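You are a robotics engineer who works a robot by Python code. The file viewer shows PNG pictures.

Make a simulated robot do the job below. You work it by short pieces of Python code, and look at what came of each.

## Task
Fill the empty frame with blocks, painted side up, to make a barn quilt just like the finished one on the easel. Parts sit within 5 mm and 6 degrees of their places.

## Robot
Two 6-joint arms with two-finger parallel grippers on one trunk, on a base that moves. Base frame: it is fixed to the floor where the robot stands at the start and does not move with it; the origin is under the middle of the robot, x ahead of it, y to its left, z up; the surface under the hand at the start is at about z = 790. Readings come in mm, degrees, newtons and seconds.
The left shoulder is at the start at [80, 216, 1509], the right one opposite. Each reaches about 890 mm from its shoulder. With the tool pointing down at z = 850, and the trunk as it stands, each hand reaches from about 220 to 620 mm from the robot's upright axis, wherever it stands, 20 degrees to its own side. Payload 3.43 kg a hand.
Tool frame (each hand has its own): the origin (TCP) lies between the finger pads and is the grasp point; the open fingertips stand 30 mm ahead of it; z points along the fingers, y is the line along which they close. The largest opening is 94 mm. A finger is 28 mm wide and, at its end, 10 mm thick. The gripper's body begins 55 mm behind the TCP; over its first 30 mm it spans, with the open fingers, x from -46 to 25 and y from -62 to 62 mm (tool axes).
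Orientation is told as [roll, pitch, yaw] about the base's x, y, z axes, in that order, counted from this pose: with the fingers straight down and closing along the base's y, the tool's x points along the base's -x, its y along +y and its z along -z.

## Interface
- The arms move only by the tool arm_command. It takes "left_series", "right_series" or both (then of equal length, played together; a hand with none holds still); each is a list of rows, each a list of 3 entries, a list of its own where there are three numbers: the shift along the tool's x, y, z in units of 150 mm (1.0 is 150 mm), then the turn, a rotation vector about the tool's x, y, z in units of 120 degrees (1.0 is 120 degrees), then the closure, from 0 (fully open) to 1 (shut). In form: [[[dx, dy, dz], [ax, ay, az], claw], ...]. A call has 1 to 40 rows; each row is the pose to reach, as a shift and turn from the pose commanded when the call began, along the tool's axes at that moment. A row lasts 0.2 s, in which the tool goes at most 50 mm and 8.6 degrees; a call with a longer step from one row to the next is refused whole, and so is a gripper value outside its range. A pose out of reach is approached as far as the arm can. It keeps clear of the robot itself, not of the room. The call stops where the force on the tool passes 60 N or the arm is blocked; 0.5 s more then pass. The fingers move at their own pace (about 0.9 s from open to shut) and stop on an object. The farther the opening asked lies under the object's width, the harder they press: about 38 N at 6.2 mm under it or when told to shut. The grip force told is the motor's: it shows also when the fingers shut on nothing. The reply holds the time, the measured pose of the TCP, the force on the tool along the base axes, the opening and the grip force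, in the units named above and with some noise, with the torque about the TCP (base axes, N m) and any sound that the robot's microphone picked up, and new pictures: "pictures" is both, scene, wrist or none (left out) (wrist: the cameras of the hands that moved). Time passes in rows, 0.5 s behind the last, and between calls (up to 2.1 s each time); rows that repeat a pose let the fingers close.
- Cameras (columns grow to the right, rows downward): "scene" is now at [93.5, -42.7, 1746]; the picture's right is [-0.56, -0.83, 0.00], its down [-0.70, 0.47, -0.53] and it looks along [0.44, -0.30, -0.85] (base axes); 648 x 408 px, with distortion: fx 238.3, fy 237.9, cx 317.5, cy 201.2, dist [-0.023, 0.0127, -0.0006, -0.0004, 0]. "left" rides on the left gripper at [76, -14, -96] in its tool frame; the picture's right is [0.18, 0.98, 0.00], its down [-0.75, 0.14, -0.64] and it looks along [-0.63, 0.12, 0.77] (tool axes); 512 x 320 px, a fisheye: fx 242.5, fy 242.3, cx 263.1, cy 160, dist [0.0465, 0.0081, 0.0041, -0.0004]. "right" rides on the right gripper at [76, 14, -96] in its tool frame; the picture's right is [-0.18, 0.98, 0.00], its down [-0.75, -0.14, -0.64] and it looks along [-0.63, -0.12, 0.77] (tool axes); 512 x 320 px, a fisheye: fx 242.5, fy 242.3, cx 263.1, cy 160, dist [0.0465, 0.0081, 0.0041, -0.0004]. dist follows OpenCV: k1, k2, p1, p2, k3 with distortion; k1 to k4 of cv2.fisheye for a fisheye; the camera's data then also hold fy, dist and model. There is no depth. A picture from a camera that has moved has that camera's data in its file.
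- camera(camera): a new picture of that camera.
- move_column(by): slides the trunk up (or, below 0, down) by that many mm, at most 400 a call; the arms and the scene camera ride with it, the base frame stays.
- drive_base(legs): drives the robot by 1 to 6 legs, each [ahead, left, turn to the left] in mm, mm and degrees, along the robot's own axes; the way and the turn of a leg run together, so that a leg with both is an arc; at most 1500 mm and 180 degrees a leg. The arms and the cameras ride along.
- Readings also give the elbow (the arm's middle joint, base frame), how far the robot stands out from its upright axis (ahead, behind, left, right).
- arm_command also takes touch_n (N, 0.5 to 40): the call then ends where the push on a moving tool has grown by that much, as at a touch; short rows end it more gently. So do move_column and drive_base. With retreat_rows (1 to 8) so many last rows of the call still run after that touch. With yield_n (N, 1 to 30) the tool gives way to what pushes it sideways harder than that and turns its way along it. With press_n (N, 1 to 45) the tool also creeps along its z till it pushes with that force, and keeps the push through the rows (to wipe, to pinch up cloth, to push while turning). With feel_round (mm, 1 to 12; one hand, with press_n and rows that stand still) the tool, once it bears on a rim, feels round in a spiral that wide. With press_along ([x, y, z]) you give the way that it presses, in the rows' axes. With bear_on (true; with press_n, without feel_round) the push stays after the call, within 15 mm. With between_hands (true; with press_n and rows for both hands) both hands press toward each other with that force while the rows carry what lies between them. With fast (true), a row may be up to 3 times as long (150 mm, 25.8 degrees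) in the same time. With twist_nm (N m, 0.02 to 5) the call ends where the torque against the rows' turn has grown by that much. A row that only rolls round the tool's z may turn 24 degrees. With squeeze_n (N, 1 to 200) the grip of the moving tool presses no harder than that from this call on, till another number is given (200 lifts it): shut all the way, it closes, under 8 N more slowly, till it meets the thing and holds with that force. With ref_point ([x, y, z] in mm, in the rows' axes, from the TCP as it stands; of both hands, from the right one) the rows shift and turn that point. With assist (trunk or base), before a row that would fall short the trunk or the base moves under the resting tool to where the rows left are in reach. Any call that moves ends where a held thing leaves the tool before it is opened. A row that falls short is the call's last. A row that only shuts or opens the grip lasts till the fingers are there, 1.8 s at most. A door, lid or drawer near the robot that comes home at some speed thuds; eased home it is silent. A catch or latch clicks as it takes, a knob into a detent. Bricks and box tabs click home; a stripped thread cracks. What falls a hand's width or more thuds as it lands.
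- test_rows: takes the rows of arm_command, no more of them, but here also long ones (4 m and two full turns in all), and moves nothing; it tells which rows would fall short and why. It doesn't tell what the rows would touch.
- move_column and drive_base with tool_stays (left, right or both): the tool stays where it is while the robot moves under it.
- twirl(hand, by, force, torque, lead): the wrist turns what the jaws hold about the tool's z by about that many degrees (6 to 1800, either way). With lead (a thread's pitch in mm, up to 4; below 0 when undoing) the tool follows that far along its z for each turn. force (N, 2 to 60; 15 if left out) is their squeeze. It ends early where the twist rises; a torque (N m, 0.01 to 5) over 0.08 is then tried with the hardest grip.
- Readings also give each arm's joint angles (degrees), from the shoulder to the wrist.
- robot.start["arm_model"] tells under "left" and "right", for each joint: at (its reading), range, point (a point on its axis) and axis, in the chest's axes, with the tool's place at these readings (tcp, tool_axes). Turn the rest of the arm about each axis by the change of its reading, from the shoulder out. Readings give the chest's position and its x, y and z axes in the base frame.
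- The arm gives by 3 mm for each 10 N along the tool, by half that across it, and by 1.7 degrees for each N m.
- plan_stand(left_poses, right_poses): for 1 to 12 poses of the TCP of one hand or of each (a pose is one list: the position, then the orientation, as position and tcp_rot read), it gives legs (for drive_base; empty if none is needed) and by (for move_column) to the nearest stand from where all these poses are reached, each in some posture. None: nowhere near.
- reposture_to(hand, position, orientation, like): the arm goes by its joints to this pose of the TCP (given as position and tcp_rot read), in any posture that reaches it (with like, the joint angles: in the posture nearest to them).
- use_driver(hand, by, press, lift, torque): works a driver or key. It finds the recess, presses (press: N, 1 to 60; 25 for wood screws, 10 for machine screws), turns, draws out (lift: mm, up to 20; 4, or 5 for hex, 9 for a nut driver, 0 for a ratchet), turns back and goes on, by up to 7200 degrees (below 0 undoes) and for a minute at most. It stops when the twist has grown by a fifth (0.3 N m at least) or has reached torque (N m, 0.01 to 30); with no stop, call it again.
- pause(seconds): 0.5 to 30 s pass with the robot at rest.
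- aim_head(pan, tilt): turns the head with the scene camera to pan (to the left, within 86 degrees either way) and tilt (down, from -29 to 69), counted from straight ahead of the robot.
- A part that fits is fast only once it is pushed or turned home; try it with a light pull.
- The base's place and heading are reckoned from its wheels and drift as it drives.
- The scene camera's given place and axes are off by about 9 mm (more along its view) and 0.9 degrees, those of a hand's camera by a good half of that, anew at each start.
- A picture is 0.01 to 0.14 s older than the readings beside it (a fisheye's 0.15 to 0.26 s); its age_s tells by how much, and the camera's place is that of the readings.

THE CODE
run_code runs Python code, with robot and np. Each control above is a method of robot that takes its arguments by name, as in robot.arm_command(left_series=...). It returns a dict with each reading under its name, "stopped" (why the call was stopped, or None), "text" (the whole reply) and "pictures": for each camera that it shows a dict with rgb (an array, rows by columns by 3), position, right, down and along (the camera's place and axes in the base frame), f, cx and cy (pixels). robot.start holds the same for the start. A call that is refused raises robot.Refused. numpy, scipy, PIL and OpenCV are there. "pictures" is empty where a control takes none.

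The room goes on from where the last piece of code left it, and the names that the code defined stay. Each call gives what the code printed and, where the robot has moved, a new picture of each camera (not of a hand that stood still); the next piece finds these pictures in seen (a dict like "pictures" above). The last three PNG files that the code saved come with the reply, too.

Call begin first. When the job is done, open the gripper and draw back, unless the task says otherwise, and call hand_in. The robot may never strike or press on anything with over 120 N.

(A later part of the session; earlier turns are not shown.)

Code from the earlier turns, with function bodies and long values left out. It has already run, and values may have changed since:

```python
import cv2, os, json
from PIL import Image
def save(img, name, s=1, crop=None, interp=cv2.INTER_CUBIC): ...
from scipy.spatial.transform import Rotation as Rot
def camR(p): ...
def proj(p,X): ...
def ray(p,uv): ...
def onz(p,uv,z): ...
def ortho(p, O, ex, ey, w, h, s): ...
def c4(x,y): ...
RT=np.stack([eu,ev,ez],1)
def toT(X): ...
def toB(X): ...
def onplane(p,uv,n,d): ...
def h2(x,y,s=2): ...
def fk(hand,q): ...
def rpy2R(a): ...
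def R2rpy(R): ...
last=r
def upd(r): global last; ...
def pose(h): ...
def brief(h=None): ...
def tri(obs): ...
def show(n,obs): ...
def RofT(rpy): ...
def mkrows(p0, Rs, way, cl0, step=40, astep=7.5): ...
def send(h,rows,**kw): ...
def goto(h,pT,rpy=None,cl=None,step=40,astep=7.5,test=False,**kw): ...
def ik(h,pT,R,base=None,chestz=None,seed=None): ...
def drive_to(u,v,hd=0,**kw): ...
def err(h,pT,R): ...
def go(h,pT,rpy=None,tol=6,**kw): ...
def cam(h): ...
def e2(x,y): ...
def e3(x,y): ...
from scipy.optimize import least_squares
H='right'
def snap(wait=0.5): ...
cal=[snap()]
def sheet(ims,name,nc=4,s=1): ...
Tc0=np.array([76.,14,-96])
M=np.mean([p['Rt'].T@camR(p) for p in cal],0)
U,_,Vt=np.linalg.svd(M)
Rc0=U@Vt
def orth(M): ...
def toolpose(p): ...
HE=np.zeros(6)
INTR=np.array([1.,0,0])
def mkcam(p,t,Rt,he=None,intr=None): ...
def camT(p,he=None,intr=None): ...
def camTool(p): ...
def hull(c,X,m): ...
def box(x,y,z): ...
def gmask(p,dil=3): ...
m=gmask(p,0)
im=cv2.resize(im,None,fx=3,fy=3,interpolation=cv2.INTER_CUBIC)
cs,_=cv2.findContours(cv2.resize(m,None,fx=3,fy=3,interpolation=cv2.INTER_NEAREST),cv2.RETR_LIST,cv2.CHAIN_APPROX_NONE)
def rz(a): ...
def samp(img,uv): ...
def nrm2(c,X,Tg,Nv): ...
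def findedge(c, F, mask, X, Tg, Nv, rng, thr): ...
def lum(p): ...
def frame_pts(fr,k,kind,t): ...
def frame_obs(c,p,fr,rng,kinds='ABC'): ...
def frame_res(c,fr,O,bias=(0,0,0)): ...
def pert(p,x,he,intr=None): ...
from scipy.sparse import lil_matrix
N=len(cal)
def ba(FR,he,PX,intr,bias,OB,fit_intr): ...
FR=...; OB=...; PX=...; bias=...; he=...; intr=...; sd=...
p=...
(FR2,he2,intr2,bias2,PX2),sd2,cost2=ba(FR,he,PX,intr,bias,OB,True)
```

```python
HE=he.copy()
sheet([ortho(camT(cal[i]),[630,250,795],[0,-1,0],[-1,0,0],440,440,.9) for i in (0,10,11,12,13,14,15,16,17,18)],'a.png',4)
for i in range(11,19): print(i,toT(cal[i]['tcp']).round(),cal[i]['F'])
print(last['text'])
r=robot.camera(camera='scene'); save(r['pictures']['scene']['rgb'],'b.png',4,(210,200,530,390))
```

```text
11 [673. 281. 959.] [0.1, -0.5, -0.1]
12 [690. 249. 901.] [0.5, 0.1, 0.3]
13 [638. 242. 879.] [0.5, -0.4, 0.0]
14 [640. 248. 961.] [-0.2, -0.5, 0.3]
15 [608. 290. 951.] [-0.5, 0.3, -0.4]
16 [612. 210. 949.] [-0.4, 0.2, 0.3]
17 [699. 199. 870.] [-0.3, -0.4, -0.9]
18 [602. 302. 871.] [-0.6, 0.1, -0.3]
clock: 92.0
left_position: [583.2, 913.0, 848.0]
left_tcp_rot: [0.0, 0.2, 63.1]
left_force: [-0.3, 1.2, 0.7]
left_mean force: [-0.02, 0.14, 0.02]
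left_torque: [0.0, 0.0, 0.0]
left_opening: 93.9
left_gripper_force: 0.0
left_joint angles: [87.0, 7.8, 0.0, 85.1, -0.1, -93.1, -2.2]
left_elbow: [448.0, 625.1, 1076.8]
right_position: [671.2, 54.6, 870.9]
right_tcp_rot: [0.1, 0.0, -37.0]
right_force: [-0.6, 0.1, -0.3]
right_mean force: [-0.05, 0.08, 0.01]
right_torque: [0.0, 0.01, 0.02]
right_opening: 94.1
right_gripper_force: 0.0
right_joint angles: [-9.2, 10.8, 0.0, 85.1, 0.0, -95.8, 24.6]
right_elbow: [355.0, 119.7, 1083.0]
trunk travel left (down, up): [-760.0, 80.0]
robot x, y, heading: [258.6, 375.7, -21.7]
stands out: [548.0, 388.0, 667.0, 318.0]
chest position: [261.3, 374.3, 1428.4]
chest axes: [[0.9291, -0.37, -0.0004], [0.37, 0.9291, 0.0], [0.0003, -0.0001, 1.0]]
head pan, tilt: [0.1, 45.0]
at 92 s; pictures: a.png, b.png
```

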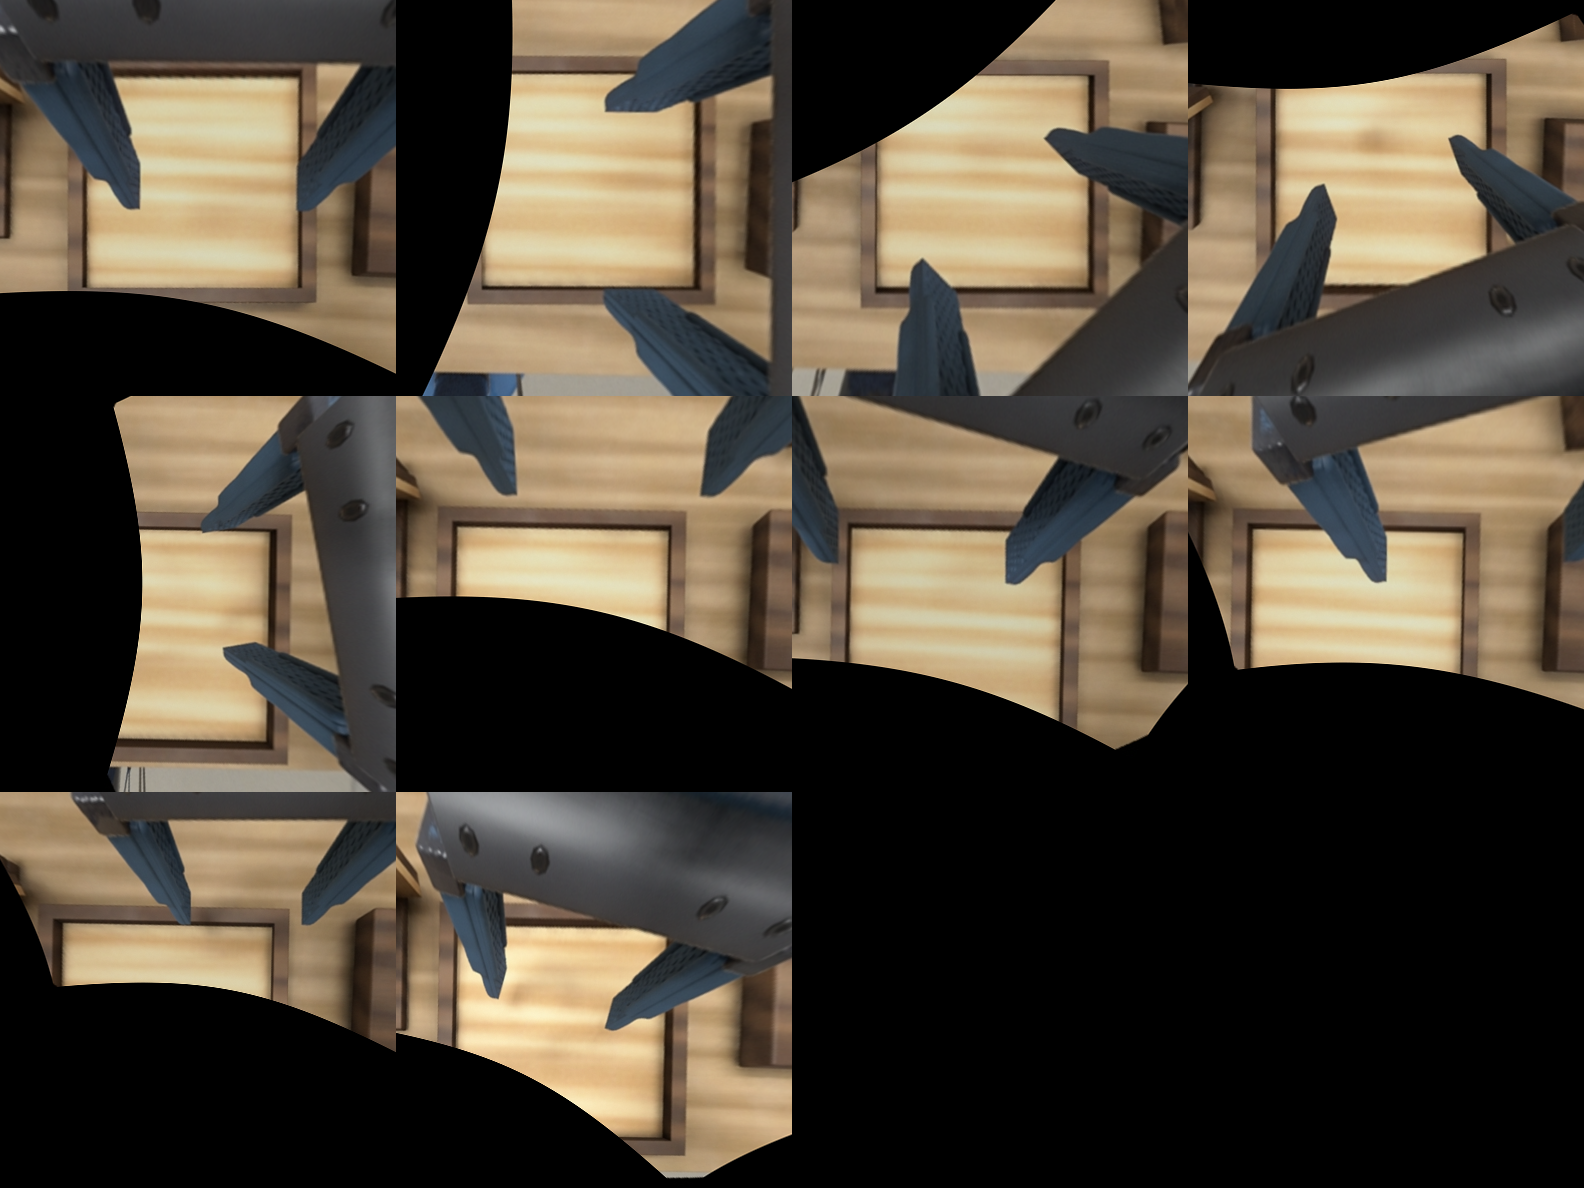

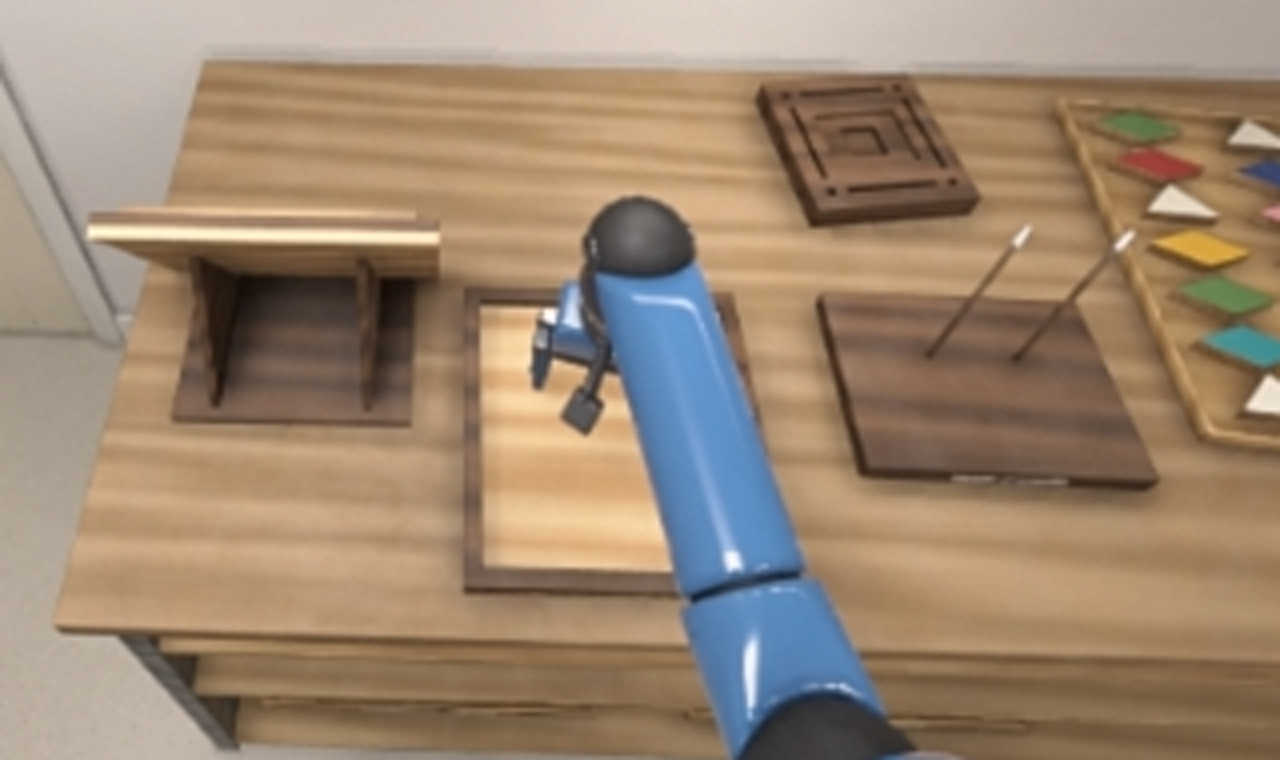

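```python
FRa=FR.copy(); FRb=FR.copy(); FRb[:2]=[586,286]
for rng in (8,5,3):
    O2=[frame_obs(camT(p),p,FRb,rng,'A') for p in cal[13:]]
    s=least_squares(lambda x:np.concatenate([frame_res(camT(p),np.r_[x,FRb[3:]],O) for p,O in zip(cal[13:],O2)]),FRb[:3],loss='soft_l1',f_scale=.5); FRb[:3]=s.x; print(s.x.round(2),len(s.fun),np.median(np.abs(s.fun)))
from scipy.optimize._numdiff import approx_derivative
def gn(res,x0,ng,nb,iters=8):
    o=res(x0); J=lil_matrix((sum(map(len,o)),len(x0)),dtype=int); k=0
    for i,a in enumerate(o):
        J[k:k+len(a),:ng]=1
        if i<len(o)-1: J[k:k+len(a),ng+nb*i:ng+nb*(i+1)]=1
        k+=len(a)
    f=lambda x:np.concatenate(res(x)); x=x0.copy()
    for it in range(iters):
        Jm=approx_derivative(f,x,method='2-point',abs_step=1e-5,sparsity=J).toarray(); A=Jm.T@Jm+1e-6*np.eye(len(x)); x=x-np.linalg.solve(A,Jm.T@f(x))
    return x,np.sqrt(np.diag(np.linalg.inv(A))),(f(x)**2).sum()
def rob(r,s=.25,w=.4): r=r/s; return np.sign(r)*np.sqrt(2*(np.sqrt(1+r*r)-1))*w
def frs(x,i): return x[:7] if i<13 else np.r_[x[19:22],x[3:7]]
x=np.r_[FRa,he,1,0,0,0,0,0,FRb[:3],np.zeros(6*N)]
for it,(rng,kinds,fi) in enumerate([(5,'A',0),(3,'AC',0),(2.5,'ABC',0),(2,'ABC',0),(2,'ABC',1)]):
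    OB=[frame_obs(pert(p,x[22+6*i:28+6*i],x[7:13],x[13:16]),p,frs(x,i),rng,kinds) for i,p in enumerate(cal)]
    def res(x):
        o=[]
        for i,(p,O) in enumerate(zip(cal,OB)):
            d=x[22+6*i:28+6*i]; o.append(np.r_[rob(frame_res(pert(p,d,x[7:13],x[13:16]),frs(x,i),O,x[16:19])),d[:3]/.7,d[3:]/.11])
        o.append(np.r_[x[10:13]/3,(x[13:16]-[1,0,0])/(np.array([.01,2,2]) if fi else 1e-5),x[16:19]/.3]); return o
    x,sd,cost=gn(res,x,22,6)
    print(x[:7].round(2),x[19:22].round(2),np.degrees(x[7:10]).round(2),x[10:13].round(2),x[13:16].round(4),x[16:19].round(2),cost.round())
    if it==3: xfix=x.copy()
print(sd[:22].round(3))
D=xfix[22:].reshape(-1,6); DT=np.array([toT(p['tcp']-toolpose(p)[0]) for p in cal])
DR=np.array([np.degrees(Rot.from_matrix(RT.T@p['Rt']@toolpose(p)[1].T@RT).as_rotvec()) for p in cal])
print(np.c_[D,DT,DR].round(2)); print(D.std(0).round(2),(D[:,:3]-DT).std(0).round(2),(D[:,3:]-DR).std(0).round(2))
```

```text
[584.27 287.68  -1.3 ] 597 0.7259711529392088
[584.2  287.75  -1.29] 599 0.7523861815308021
[584.21 287.92  -1.28] 572 0.7456345823041696
[648.19 256.15   0.22 238.28  16.27 797.49 812.41] [584.1  286.84  -0.85] [-0.05 -0.32 -0.1 ] [ 1.38 -1.31 -2.67] [ 1. -0. -0.] [0.12 0.   0.  ] 139.0
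[648.27 256.17   0.31 237.76  16.58 798.   806.85] [584.01 286.63  -0.74] [-0.09 -0.24 -0.17] [ 1.5  -1.59 -2.86] [ 1. -0. -0.] [ 0.21  0.   -0.02] 249.0
[648.25 256.23   0.33 238.13  16.2  798.2  807.51] [584.02 286.65  -0.73] [-0.09 -0.22 -0.18] [ 1.46 -1.67 -2.92] [ 1. -0. -0.] [ 0.03 -0.01  0.08] 309.0
[648.25 256.23   0.33 238.14  16.2  798.19 807.49] [584.01 286.65  -0.73] [-0.09 -0.22 -0.18] [ 1.45 -1.68 -2.92] [ 1. -0. -0.] [ 0.03 -0.01  0.08] 302.0
[648.25 256.22   0.33 238.31  16.22 798.21 807.53] [583.97 286.66  -0.75] [ 0.08 -0.34 -0.18] [ 1.99 -1.74 -2.95] [ 1.0012 -0.6553 -1.0125] [-0.02  0.05  0.15] 297.0
[0.216 0.221 0.209 0.922 0.121 1.857 1.839 0.002 0.003 0.003 0.577 0.532 1.677 0.002 0.778 0.791 0.161 0.169 0.182 0.474 0.494 0.209]
[[-0.36 -0.2  -0.29 -0.04 -0.01  0.02  0.66 -1.82 -0.83 -0.09 -0.02 -0.  ]
 [-0.    0.07  0.08  0.    0.06  0.   -0.38 -1.43 -0.47 -0.    0.07 -0.04]
 [-0.49  0.54 -0.89 -0.02  0.   -0.09 -0.54 -0.71 -0.93  0.03  0.03 -0.07]
 [ 0.23 -0.55  1.05 -0.03 -0.05  0.05  0.97 -1.93  1.06 -0.07  0.01  0.14]
 [-0.21 -0.27 -0.42  0.05 -0.01  0.06  0.04 -0.41 -0.93 -0.05 -0.    0.08]
 [-0.16  0.12  0.1   0.04  0.04  0.03  0.5  -0.5  -0.88  0.04  0.06  0.02]
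 [ 0.6  -0.64  0.32 -0.07 -0.01 -0.03 -0.19 -2.41  0.3  -0.    0.02 -0.04]
 [ 0.32  0.74 -0.04  0.07  0.02 -0.06  0.82 -0.26 -0.12  0.04  0.03 -0.07]
 [ 0.39 -0.7  -1.03 -0.04 -0.07 -0.05  0.61 -1.56 -2.05 -0.01 -0.02 -0.05]
 [ 0.91  0.24 -0.02  0.   -0.06  0.05 -0.17 -2.09 -0.9   0.15 -0.11 -0.02]
 [-1.21  0.41 -0.67  0.07  0.12  0.06 -2.05 -1.02 -0.55 -0.01  0.18  0.01]
 [ 0.68 -0.48 -0.12 -0.05 -0.04  0.06  0.93 -1.54 -1.87 -0.12  0.02 -0.06]
 [-0.68  0.73 -0.66  0.06  0.01 -0.09 -1.14  0.07 -1.72  0.06  0.05 -0.12]
 [ 0.62 -0.69  0.56  0.01 -0.08 -0.01  0.72 -0.27  0.07  0.01 -0.    0.06]
 [ 0.16  0.03  0.1   0.01 -0.02 -0.01  1.03 -1.02  0.39 -0.08 -0.09 -0.1 ]
 [-0.   -0.26  0.2   0.    0.1   0.08  0.06 -0.77 -0.45  0.12  0.07  0.01]
 [ 0.52  0.71  0.79  0.06 -0.03  0.02  2.22 -0.49  0.59 -0.02 -0.12  0.06]
 [-0.25 -0.34  0.13 -0.03 -0.02  0.02  0.47 -1.92 -1.09  0.02  0.11  0.18]
 [-1.06  0.55  0.81 -0.    0.07 -0.1   0.87  0.63  0.78  0.06  0.09  0.02]]
[0.57 0.49 0.56 0.04 0.05 0.06] [0.78 0.65 0.53] [0.07 0.05 0.07]
at 92 s; pictures: none, as the robot has not moved
```

```python
HE=xfix[7:13].copy(); FR=np.r_[xfix[19:22],xfix[3:7]]
def grid(im,s,step=10,col=(255,0,0)):
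    im=im.copy(); Hh,Ww=im.shape[:2]
    for k in range(-40,41):
        for a,b in (((Ww/2-.5+k*step*s,0),(Ww/2-.5+k*step*s,Hh)),((0,Hh/2-.5+k*step*s),(Ww,Hh/2-.5+k*step*s))):
            ov=im.copy(); cv2.line(ov,tuple(int(round(v)) for v in a),tuple(int(round(v)) for v in b),col,1); im=cv2.addWeighted(ov,.8 if k==0 else .3,im,.2 if k==0 else .7,0)
    return im
def grip(cl,**kw):
    return send(H,[[[0,0,0],[0,0,0],float(cl)]],**kw)
go(H,[590,290,850],[0,0,0])
ims=[]; fing=[]
for cl in (0,.5,.75):
    if cl: grip(cl)
    p=snap(); fing.append(p); print(cl,p['open'])
    ims.append(grid(ortho(camTool(p),[0,0,30],[0,-1,0],[1,0,0],130,50,11),11))
Image.fromarray(np.vstack(ims)).save('a.png')
go(H,[590,290,836],[0,0,0])
r=goto(H,[590,290,820],step=1.0,touch_n=3); print(r['text'])
p=snap(); print(toT(p['tcp']),toT(toolpose(p)[0]),last['right_mean force']); save(p['rgb'],'b.png',2)
go(H,[590,290,850],[0,0,0])
```

```text
0 94.1
0.5 47.1
0.75 23.0
STOPPED stopped in row 5 (right hand): the force on the tool changed by as much as was asked; the commanded pose now lies on the row's line, as far along as the tool got
clock: 98.5
left_position: [583.0, 913.1, 848.0]
left_tcp_rot: [0.0, 0.2, 63.1]
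left_force: [0.5, -0.2, 0.0]
left_torque: [-0.02, 0.0, 0.01]
left_opening: 93.9
left_gripper_force: 0.1
left_joint angles: [87.0, 7.8, 0.0, 85.1, -0.1, -93.1, -2.2]
left_elbow: [448.0, 625.1, 1076.8]
right_position: [655.8, 48.0, 831.0]
right_tcp_rot: [0.1, 0.0, -21.6]
right_force: [-0.1, -0.4, 0.6]
right_torque: [0.0, 0.02, 0.01]
right_opening: 23.0
right_gripper_force: 0.0
right_joint angles: [-7.9, 9.2, 0.0, 80.0, 0.1, -89.3, 7.9]
right_elbow: [348.0, 121.5, 1076.4]
right joints allow a turn about the tool's z of: [160.0, -180.0]
trunk travel left (down, up): [-760.0, 80.0]
robot x, y, heading: [258.6, 375.7, -21.7]
stands out: [534.0, 388.0, 667.0, 318.0]
chest position: [260.9, 374.4, 1428.4]
chest axes: [[0.929, -0.37, -0.0001], [0.37, 0.929, 0.0], [0.0001, 0.0, 1.0]]
head pan, tilt: [0.1, 45.0]
stopped in row 5 (right hand): the force on the tool changed by as much as was asked; the commanded pose now lies on the row's line, as far along as the tool got
[590.06605534 290.17182898 831.        ] [589.98580879 291.09714786 830.79977556] [0.0, 0.21, 0.55]
at 100 s; pictures: scene, right, a.png, b.png
```

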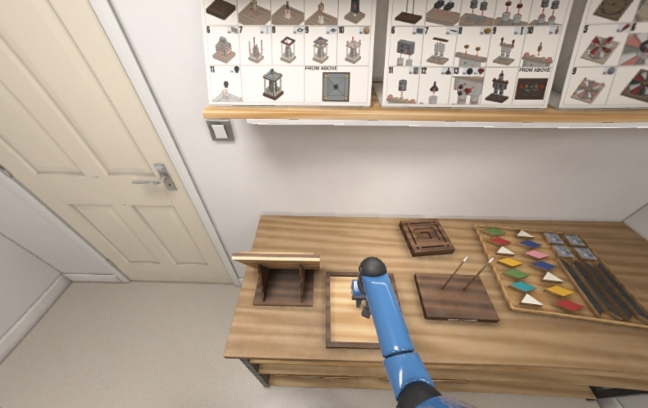

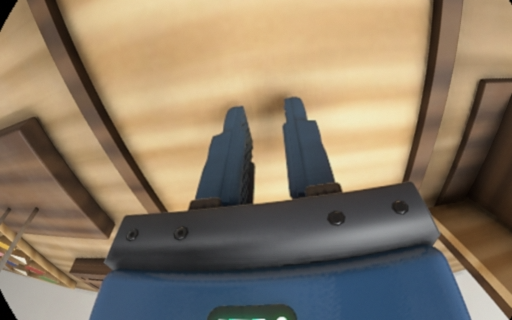

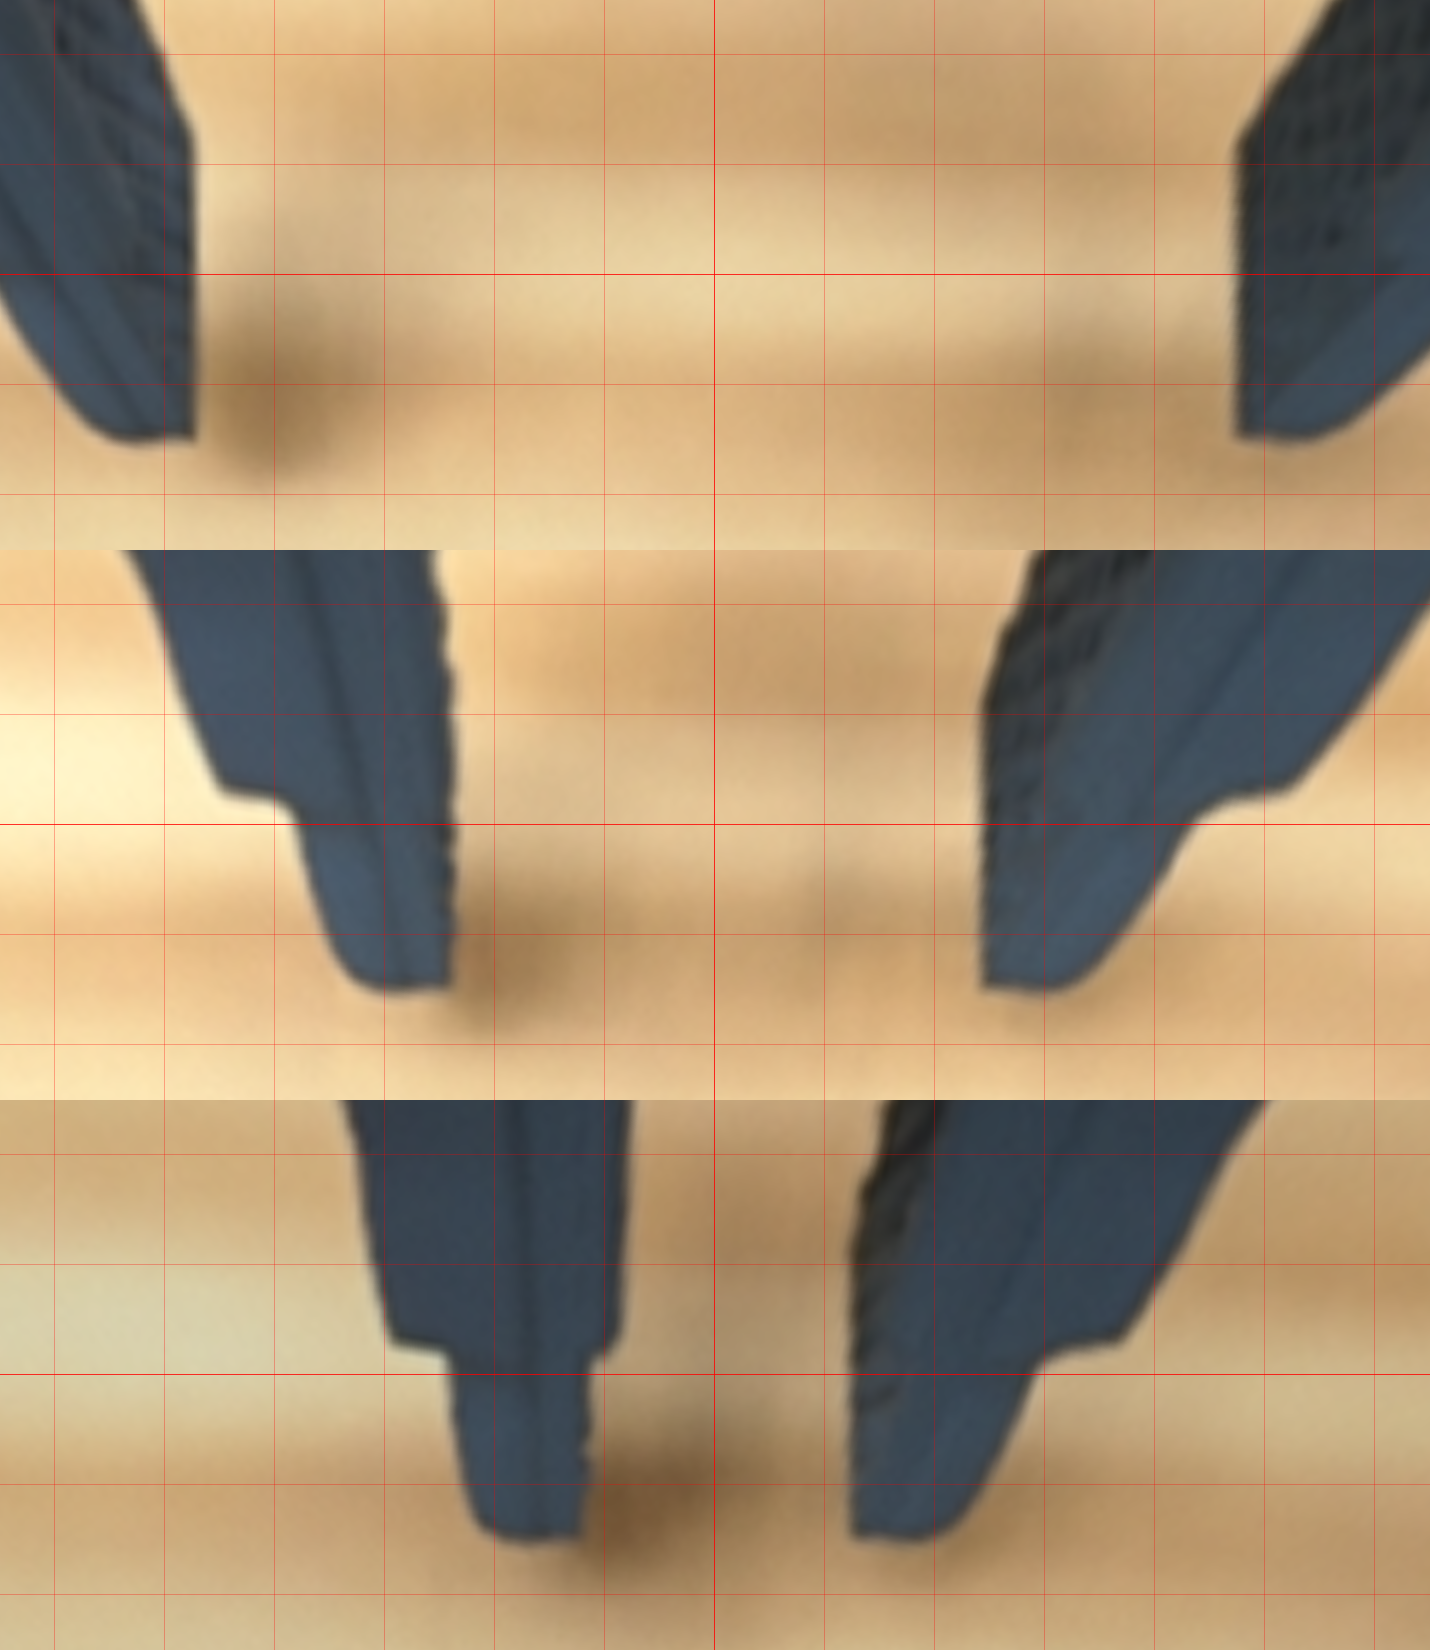

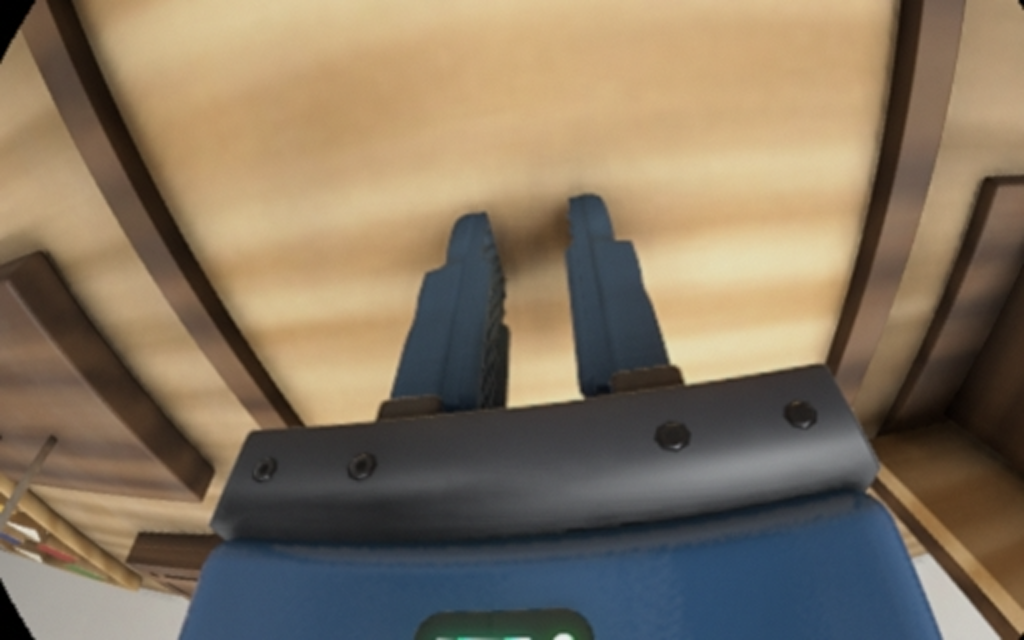

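```python
touchpic=p
go(H,[500,230,900],[0,0,0],cl=0)
drive_to(120,-260); brief()
go(H,[600,-480,980],[0,0,0])
tr=[snap()]
for pT,a in [([680,-400,960],[0,0,0]),([740,-420,940],[0,0,0]),([740,-560,940],[0,0,0]),([680,-620,960],[0,0,0]),([600,-620,930],[0,0,0]),([600,-400,920],[0,0,0]),([700,-500,960],[0,0,90]),([720,-480,960],[0,0,-90])]:
    q,e,_=ik(H,pT,a)
    if e>.5: print('skip',pT,q); continue
    go(H,pT,a); tr.append(snap())
sheet([p['rgb'] for p in tr],'a.png',3,1)
Image.fromarray(grid(ortho(camT(tr[1]),[740,-480,815],[0,-1,0],[-1,0,0],520,480,2.6),2.6,50)).save('b.png')
```

```text
left T [229.3 352.4 850.1] rpyT [ 0.1  0.2 83.9] open 93.9 gf 0.0 F [-0.2, -0.3, 1.1] q [87.0, 7.8, 0.0, 85.1, -0.1, -93.1, -2.2]
right T [ 515.2 -488.4  899.9] rpyT [ 0.4 -0.2 -1.3] open 94.0 gf 0.1 F [0.0, -0.3, -0.5] q [0.7, -5.6, 0.0, 109.5, 0.4, -103.8, -0.1]
base T [ 121.1 -266.4] -22.7 chest z 1429.1 stopped None out [446.0, 387.0, 666.0, 344.0]
clock: 106.7
left_position: [345.0, 241.6, 848.0]
left_tcp_rot: [0.1, 0.2, 61.9]
left_force: [0.1, -0.5, -0.9]
left_torque: [-0.02, -0.02, -0.01]
left_opening: 93.9
left_gripper_force: 0.1
left_joint angles: [87.0, 7.8, 0.0, 85.1, -0.1, -93.1, -2.2]
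left_elbow: [207.4, -43.3, 1076.5]
right_position: [373.3, -666.3, 974.6]
right_tcp_rot: [-0.2, -0.1, -22.3]
right_force: [0.3, 0.3, -0.6]
right_torque: [0.01, -0.02, 0.01]
right_opening: 94.0
right_gripper_force: 0.1
right_joint angles: [-1.1, 9.4, 0.0, 106.1, -0.2, -115.3, 0.6]
right_elbow: [92.8, -556.7, 1077.2]
right hand out of reach, approached as far as the arm can: row 3 (row 3: joint 5 at its end (1 is at the shoulder); short by 8.0 mm and 0.0 degrees)
right joints allow a turn about the tool's z of: [170.0, -170.0]
trunk travel left (down, up): [-760.0, 80.0]
robot x, y, heading: [12.6, -292.4, -22.7]
stands out: [525.0, 387.0, 667.0, 344.0]
chest position: [11.8, -289.6, 1427.7]
chest axes: [[0.9216, -0.3881, 0.0], [0.3881, 0.9216, -0.0003], [0.0001, 0.0002, 1.0]]
head pan, tilt: [0.1, 45.0]
Traceback (most recent call last):
  File "code24", line 5, in <module>
    go(H,[600,-480,980],[0,0,0])
    ~~^^^^^^^^^^^^^^^^^^^^^^^^^^
  File "code10", line 8, in go
    print(r['text']); raise RuntimeError(f'fell short {e}')
                      ^^^^^^^^^^^^^^^^^^^^^^^^^^^^^^^^^^^^^
RuntimeError: fell short (np.float64(7.192366785170673), np.float64(0.37430548402298763))
at 107 s; pictures: scene, right, left
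```

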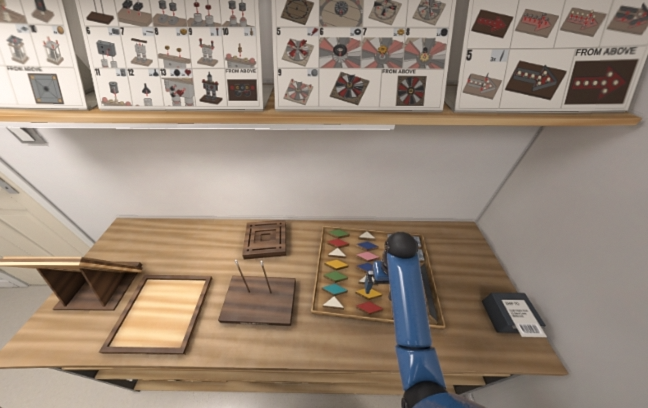

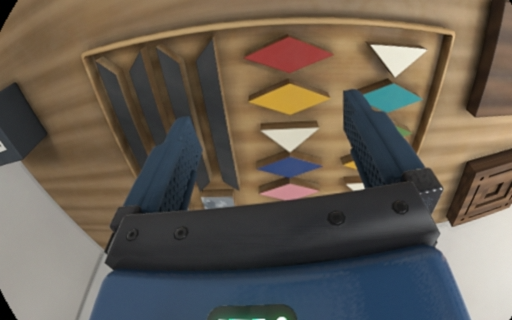

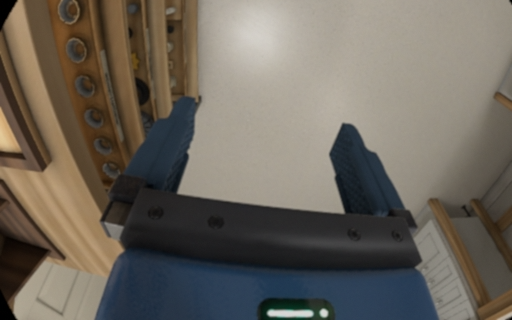

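```python
def go(h,pT,rpy=None,tol=6,chk=True,**kw):
    R=pose(h)[1] if rpy is None else (RofT(rpy) if np.ndim(rpy)==1 else rpy)
    if chk:
        q,e,pts=ik(h,pT,R)
        if e>1.5: raise RuntimeError(f'not reachable {pT} {q} {e}')
        if h=='right' and pts[0][0]>330 and pts[0][2]<890: raise RuntimeError(f'elbow low {pts}')
    r=goto(h,pT,R,**kw); e=err(h,pT,R)
    if (e[0]>tol or e[1]>3) and 'touch_n' not in kw:
        print(r['text']); raise RuntimeError(f'fell short {e}')
    return r
tr=[snap()]
for pT,a in [([680,-400,960],[0,0,0]),([770,-420,940],[0,0,0]),([770,-560,940],[0,0,0]),([680,-620,960],[0,0,0]),([600,-620,930],[0,0,0]),([600,-400,920],[0,0,0]),([700,-500,960],[0,0,90]),([720,-480,960],[0,0,-90]),([760,-520,960],[0,0,-150])]:
    q,e,_=ik(H,pT,a)
    if e>.5: print('skip',pT,q); continue
    if a[2]==-90: go(H,pT,[0,0,0])
    go(H,pT,a); tr.append(snap())
sheet([p['rgb'] for p in tr],'a.png',3,1)
Image.fromarray(grid(ortho(camT(tr[1]),[740,-480,815],[0,-1,0],[-1,0,0],520,480,2.6),2.6,50)).save('b.png')
```

```text
at 131 s; pictures: scene, right, a.png, b.png
```

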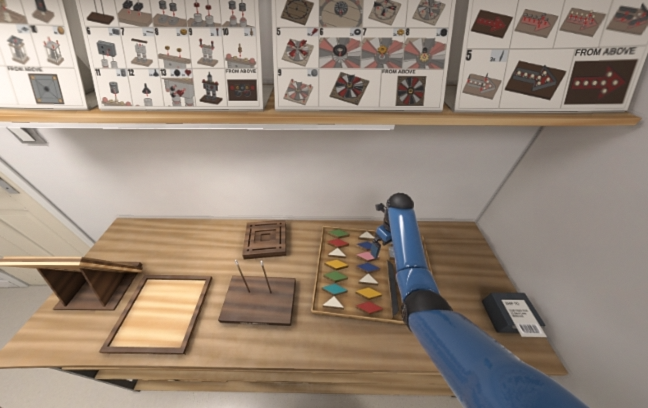

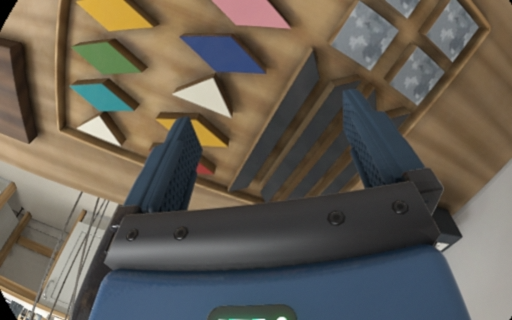

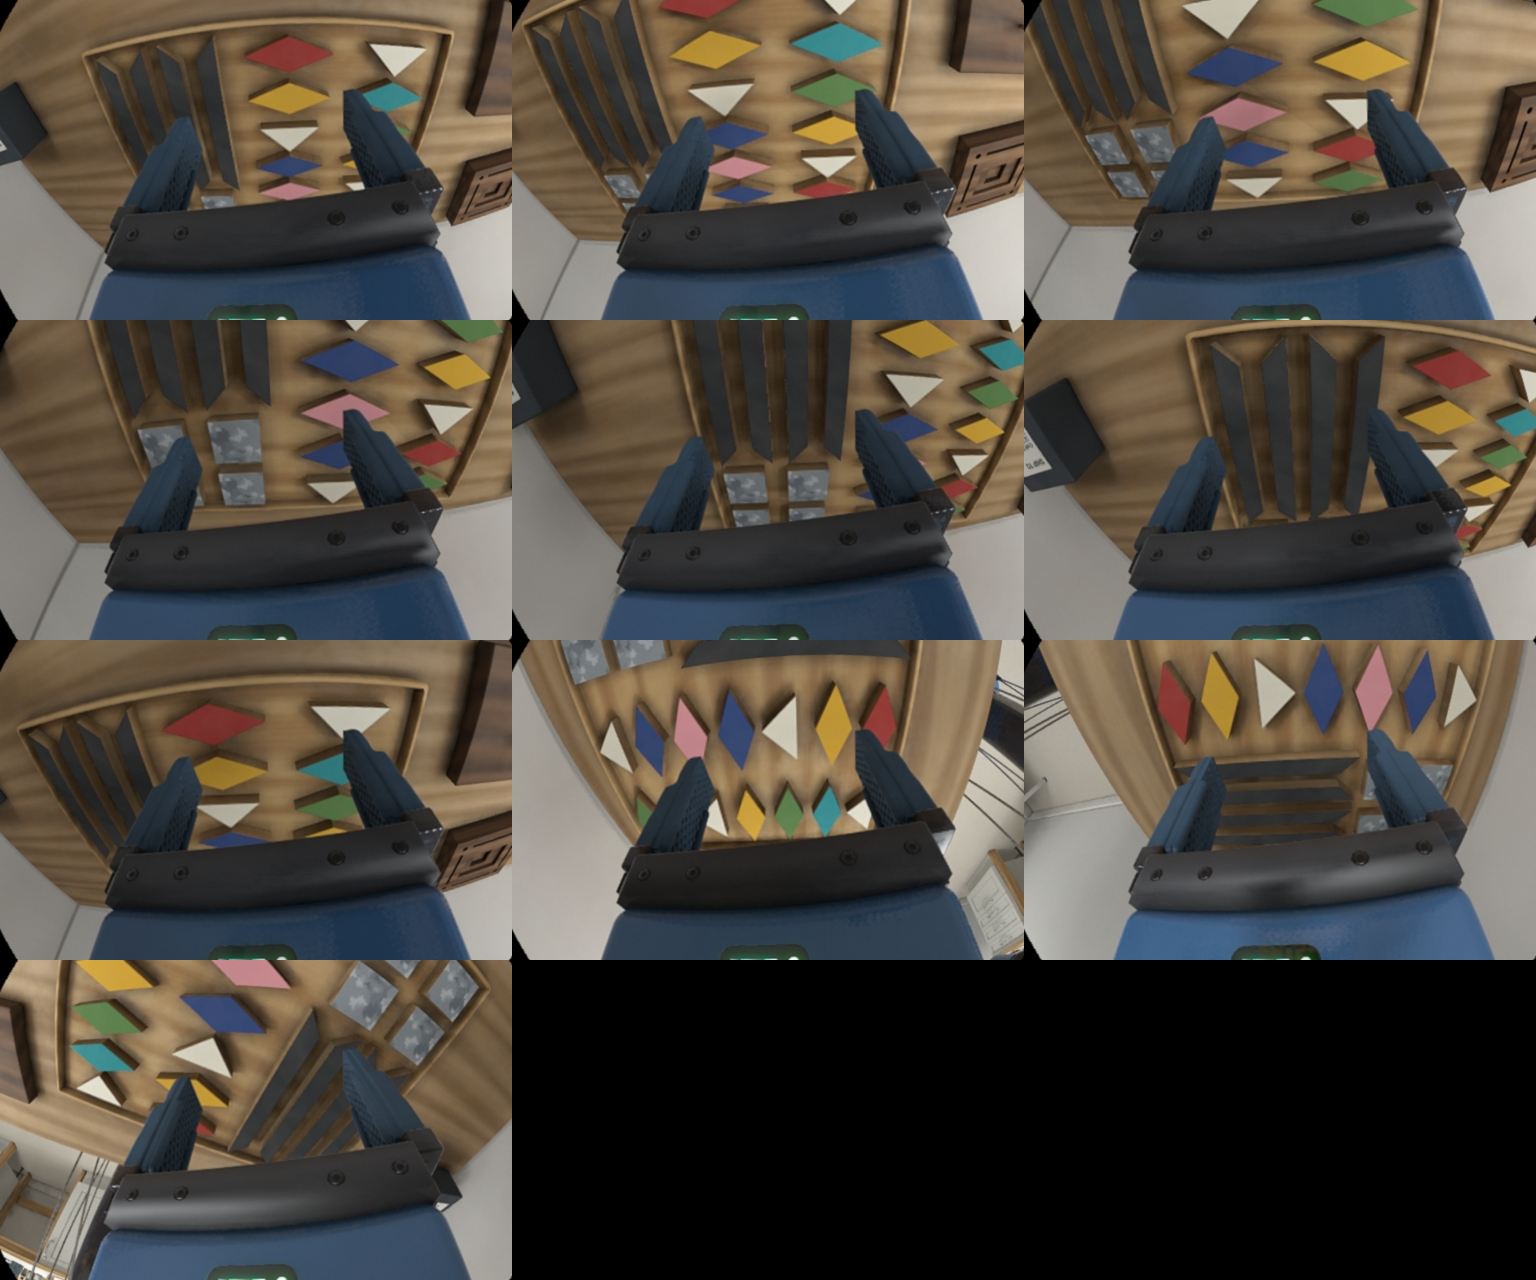

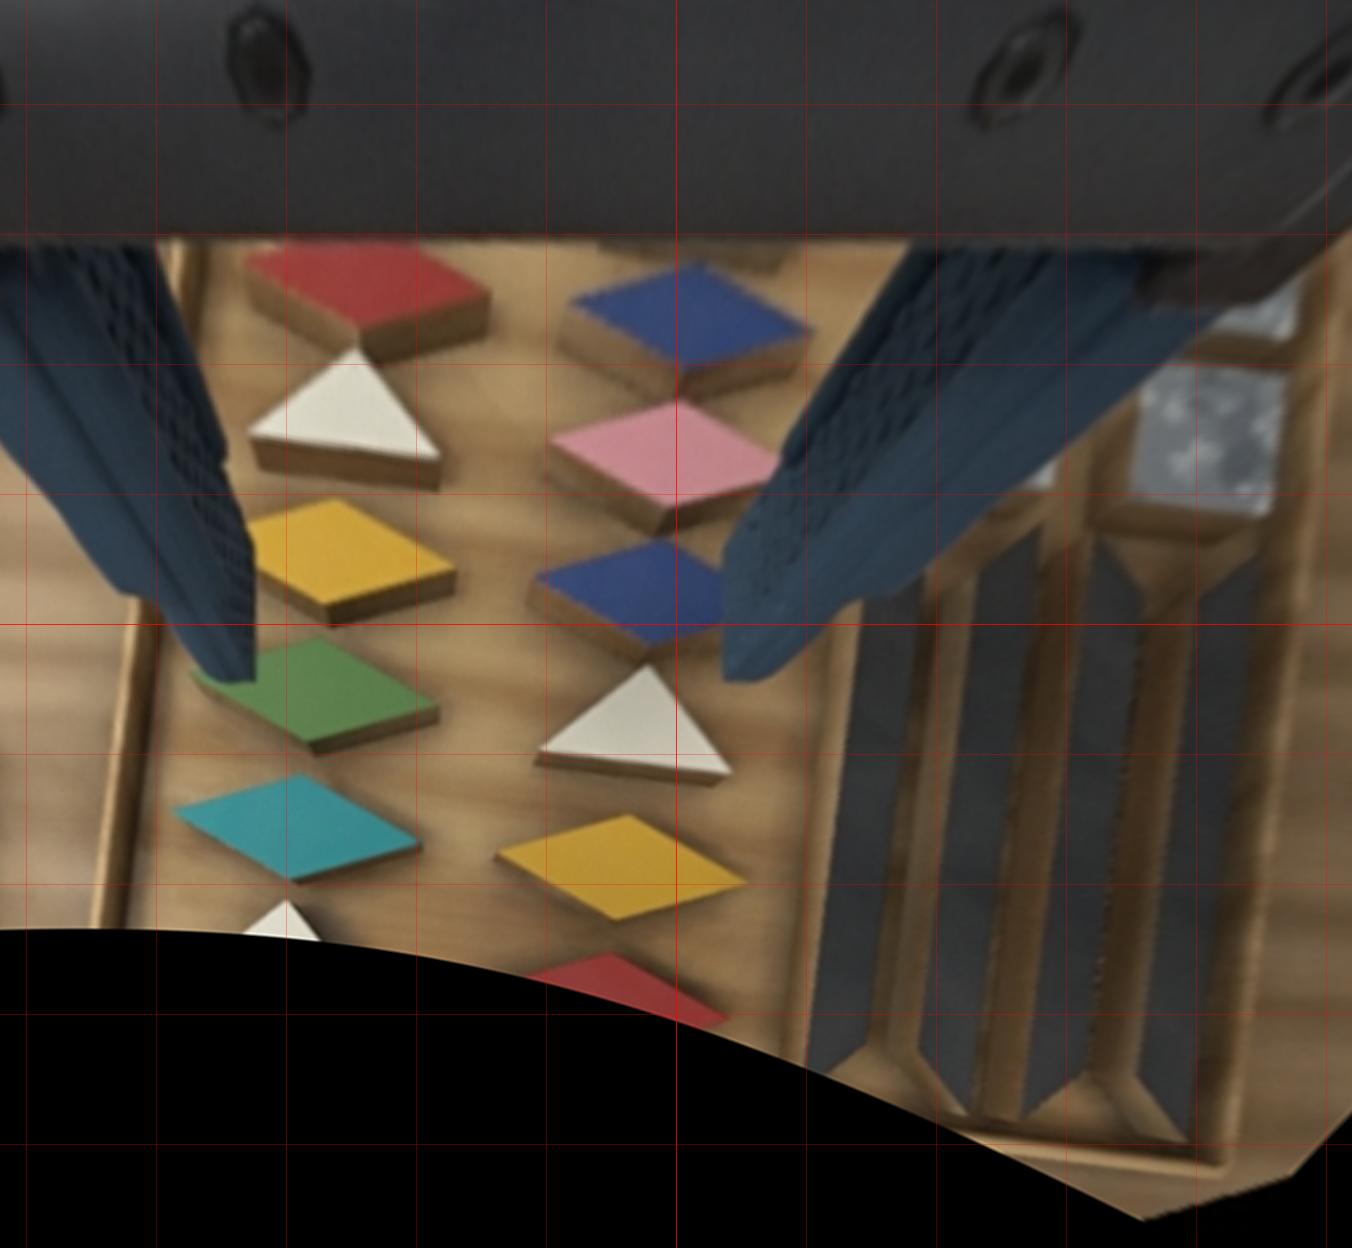

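```python
DIM=dict(D=53.,T=53.,Q=53.,SL=230.,SW=22.)
def shape(k,dim=None):
    d=DIM if dim is None else dim
    if k=='D':
        a=d['D']; L=a*np.cos(np.pi/8); W=a*np.sin(np.pi/8); return np.array([[L,0],[0,W],[-L,0],[0,-W]])
    if k=='T':
        h=d['T']/np.sqrt(2); return np.array([[-h,-h/2],[h,-h/2],[0,h/2]])
    if k=='Q':
        b=d['Q']/2; return np.array([[b,b],[-b,b],[-b,-b],[b,-b]])
    if k=='S':
        L,w=d['SL']/2,d['SW']; return np.array([[-L,-w/2],[L,-w/2],[L-w,w/2],[-L+w,w/2]])
def poly3(k,ps,z,dim=None):
    V=shape(k,dim); return np.c_[V,np.zeros(len(V))]@rz(ps[2]).T+[ps[0],ps[1],z]
def edgesamp(k,step=2.5,marg=4):
    V=shape(k); I=[];Fq=[]
    for i in range(len(V)):
        L=np.linalg.norm(V[(i+1)%len(V)]-V[i]); n=max(2,int((L-2*marg)/step)); f=np.linspace(marg/L,1-marg/L,n); I+=[i]*n; Fq+=list(f)
    return np.array(I),np.array(Fq)
def edgepts(V,I,Fq):
    A=V[I]; B=V[(I+1)%len(V)]; Tg=(B-A)/np.linalg.norm(B-A,axis=1)[:,None]
    nz=np.cross(V[1]-V[0],V[2]-V[1]); nz/=np.linalg.norm(nz)
    return A+(B-A)*Fq[:,None],Tg,np.cross(Tg,nz)
def piececol(c,mask,V):
    g=np.random.RandomState(0).dirichlet(np.ones(len(V))*.7,300)@V; g=V.mean(0)+(g-V.mean(0))*.8
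    uv=proj(c,g); ok=(uv[:,0]>1)&(uv[:,0]<510)&(uv[:,1]>1)&(uv[:,1]<318); uv=uv[ok].round().astype(int)
    uv=uv[mask[uv[:,1],uv[:,0]]==0]
    if len(uv)<15: return None
    return np.median(c['rgb'][uv[:,1],uv[:,0]].astype(np.float32),0)
def piece_obs(c,mask,k,V,rng,col=None,thr=4):
    if col is None: col=piececol(c,mask,V)
    if col is None: return None
    I,Fq=edgesamp(k,2.5 if k!='S' else 3.5); X,Tg,Nv=edgepts(V,I,Fq)
    img=c['rgb'].astype(np.float32)
    if k=='Q':
        F=img[...,2]-.75*img[...,0]+.0*img[...,1]
    else:
        F=-np.linalg.norm(img-col,axis=2)
    uv,n,ok,gm=findedge(c,np.ascontiguousarray(F,dtype=np.float32),mask,X,Tg,Nv,rng,thr)
    if ok.sum()<6: return None
    return I[ok],Fq[ok],uv[ok],n[ok]
def piece_res(c,V,O):
    return ((proj(c,edgepts(V,O[0],O[1])[0])-O[2])*O[3]).sum(1)
def o2(x,y): return [740-(y-624)/2.6,-480-(x-676)/2.6]
PC={'T1':('T',o2(281,947),-97.3),'teal':('D',o2(297,827),82.7),'green1':('D',o2(313,688),82.7),'yellow1':('D',o2(333,551),82.7),'T2':('T',o2(350,395),-97.3),'red2':('D',o2(367,278),82.7),'green2':('D',o2(385,140),82.7),
'red1':('D',o2(605,1005),82.7),'yellow2':('D',o2(621,867),82.7),'T3':('T',o2(641,713),-97.3),'blue1':('D',o2(655,592),82.7),'pink':('D',o2(674,453),82.7),'blue2':('D',o2(692,315),82.7),'T4':('T',o2(710,160),-97.3),
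'S1':('S',o2(868,800),172.7),'S2':('S',o2(977,815),-7.3),'S3':('S',o2(1087,829),172.7),'S4':('S',o2(1196,843),-7.3),
'Q1':('Q',o2(1207,440),-7.3),'Q2':('Q',o2(995,413),-7.3),'Q3':('Q',o2(1228,262),-7.3),'Q4':('Q',o2(1018,236),-7.3)}
KIND={n:v[0] for n,v in PC.items()}; TP={n:np.r_[v[1],v[2]] for n,v in PC.items()}
def draw(im,c,V,s,col=(0,255,0)):
    for i in range(len(V)):
        X=V[i]+np.linspace(0,1,12)[:,None]*(V[(i+1)%len(V)]-V[i]); uv=(proj(c,X)+.5)*s-.5
        if (uv>-1000).all(): cv2.polylines(im,[(uv*16).astype(np.int32)],False,col,1,cv2.LINE_AA,shift=4)
def up(p,s): return cv2.resize(p['rgb'],None,fx=s,fy=s,interpolation=cv2.INTER_CUBIC)
ZT=815.; masks=[gmask(p) for p in tr]; cams=[camT(p) for p in tr]; names=list(TP)
for rng in (6,4,3):
    OBS={n:[piece_obs(c,m,KIND[n],poly3(KIND[n],TP[n],ZT),rng) for c,m in zip(cams,masks)] for n in names}
    def res(x): return np.concatenate([piece_res(c,poly3(KIND[n],x[1+3*j:4+3*j],x[0]),O) for j,n in enumerate(names) for c,O in zip(cams,OBS[n]) if O is not None])
    s=least_squares(res,np.r_[ZT,np.concatenate([TP[n] for n in names])],loss='soft_l1',f_scale=.5,max_nfev=10); ZT=s.x[0]
    for j,n in enumerate(names): TP[n]=s.x[1+3*j:4+3*j]
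    print(ZT,np.median(np.abs(s.fun)))
ims=[]
for i in (1,3,5,9):
    im=up(tr[i],2.5)
    for n in names: draw(im,cams[i],poly3(KIND[n],TP[n],ZT),2.5)
    ims.append(im[:550,150:1130])
sheet(ims,'a.png',2)
```

```text
811.4534973025372 0.49959180178118456
811.3325021032284 0.4827092465152022
811.3531902418011 0.4852202370351626
at 131 s; pictures: a.png
```

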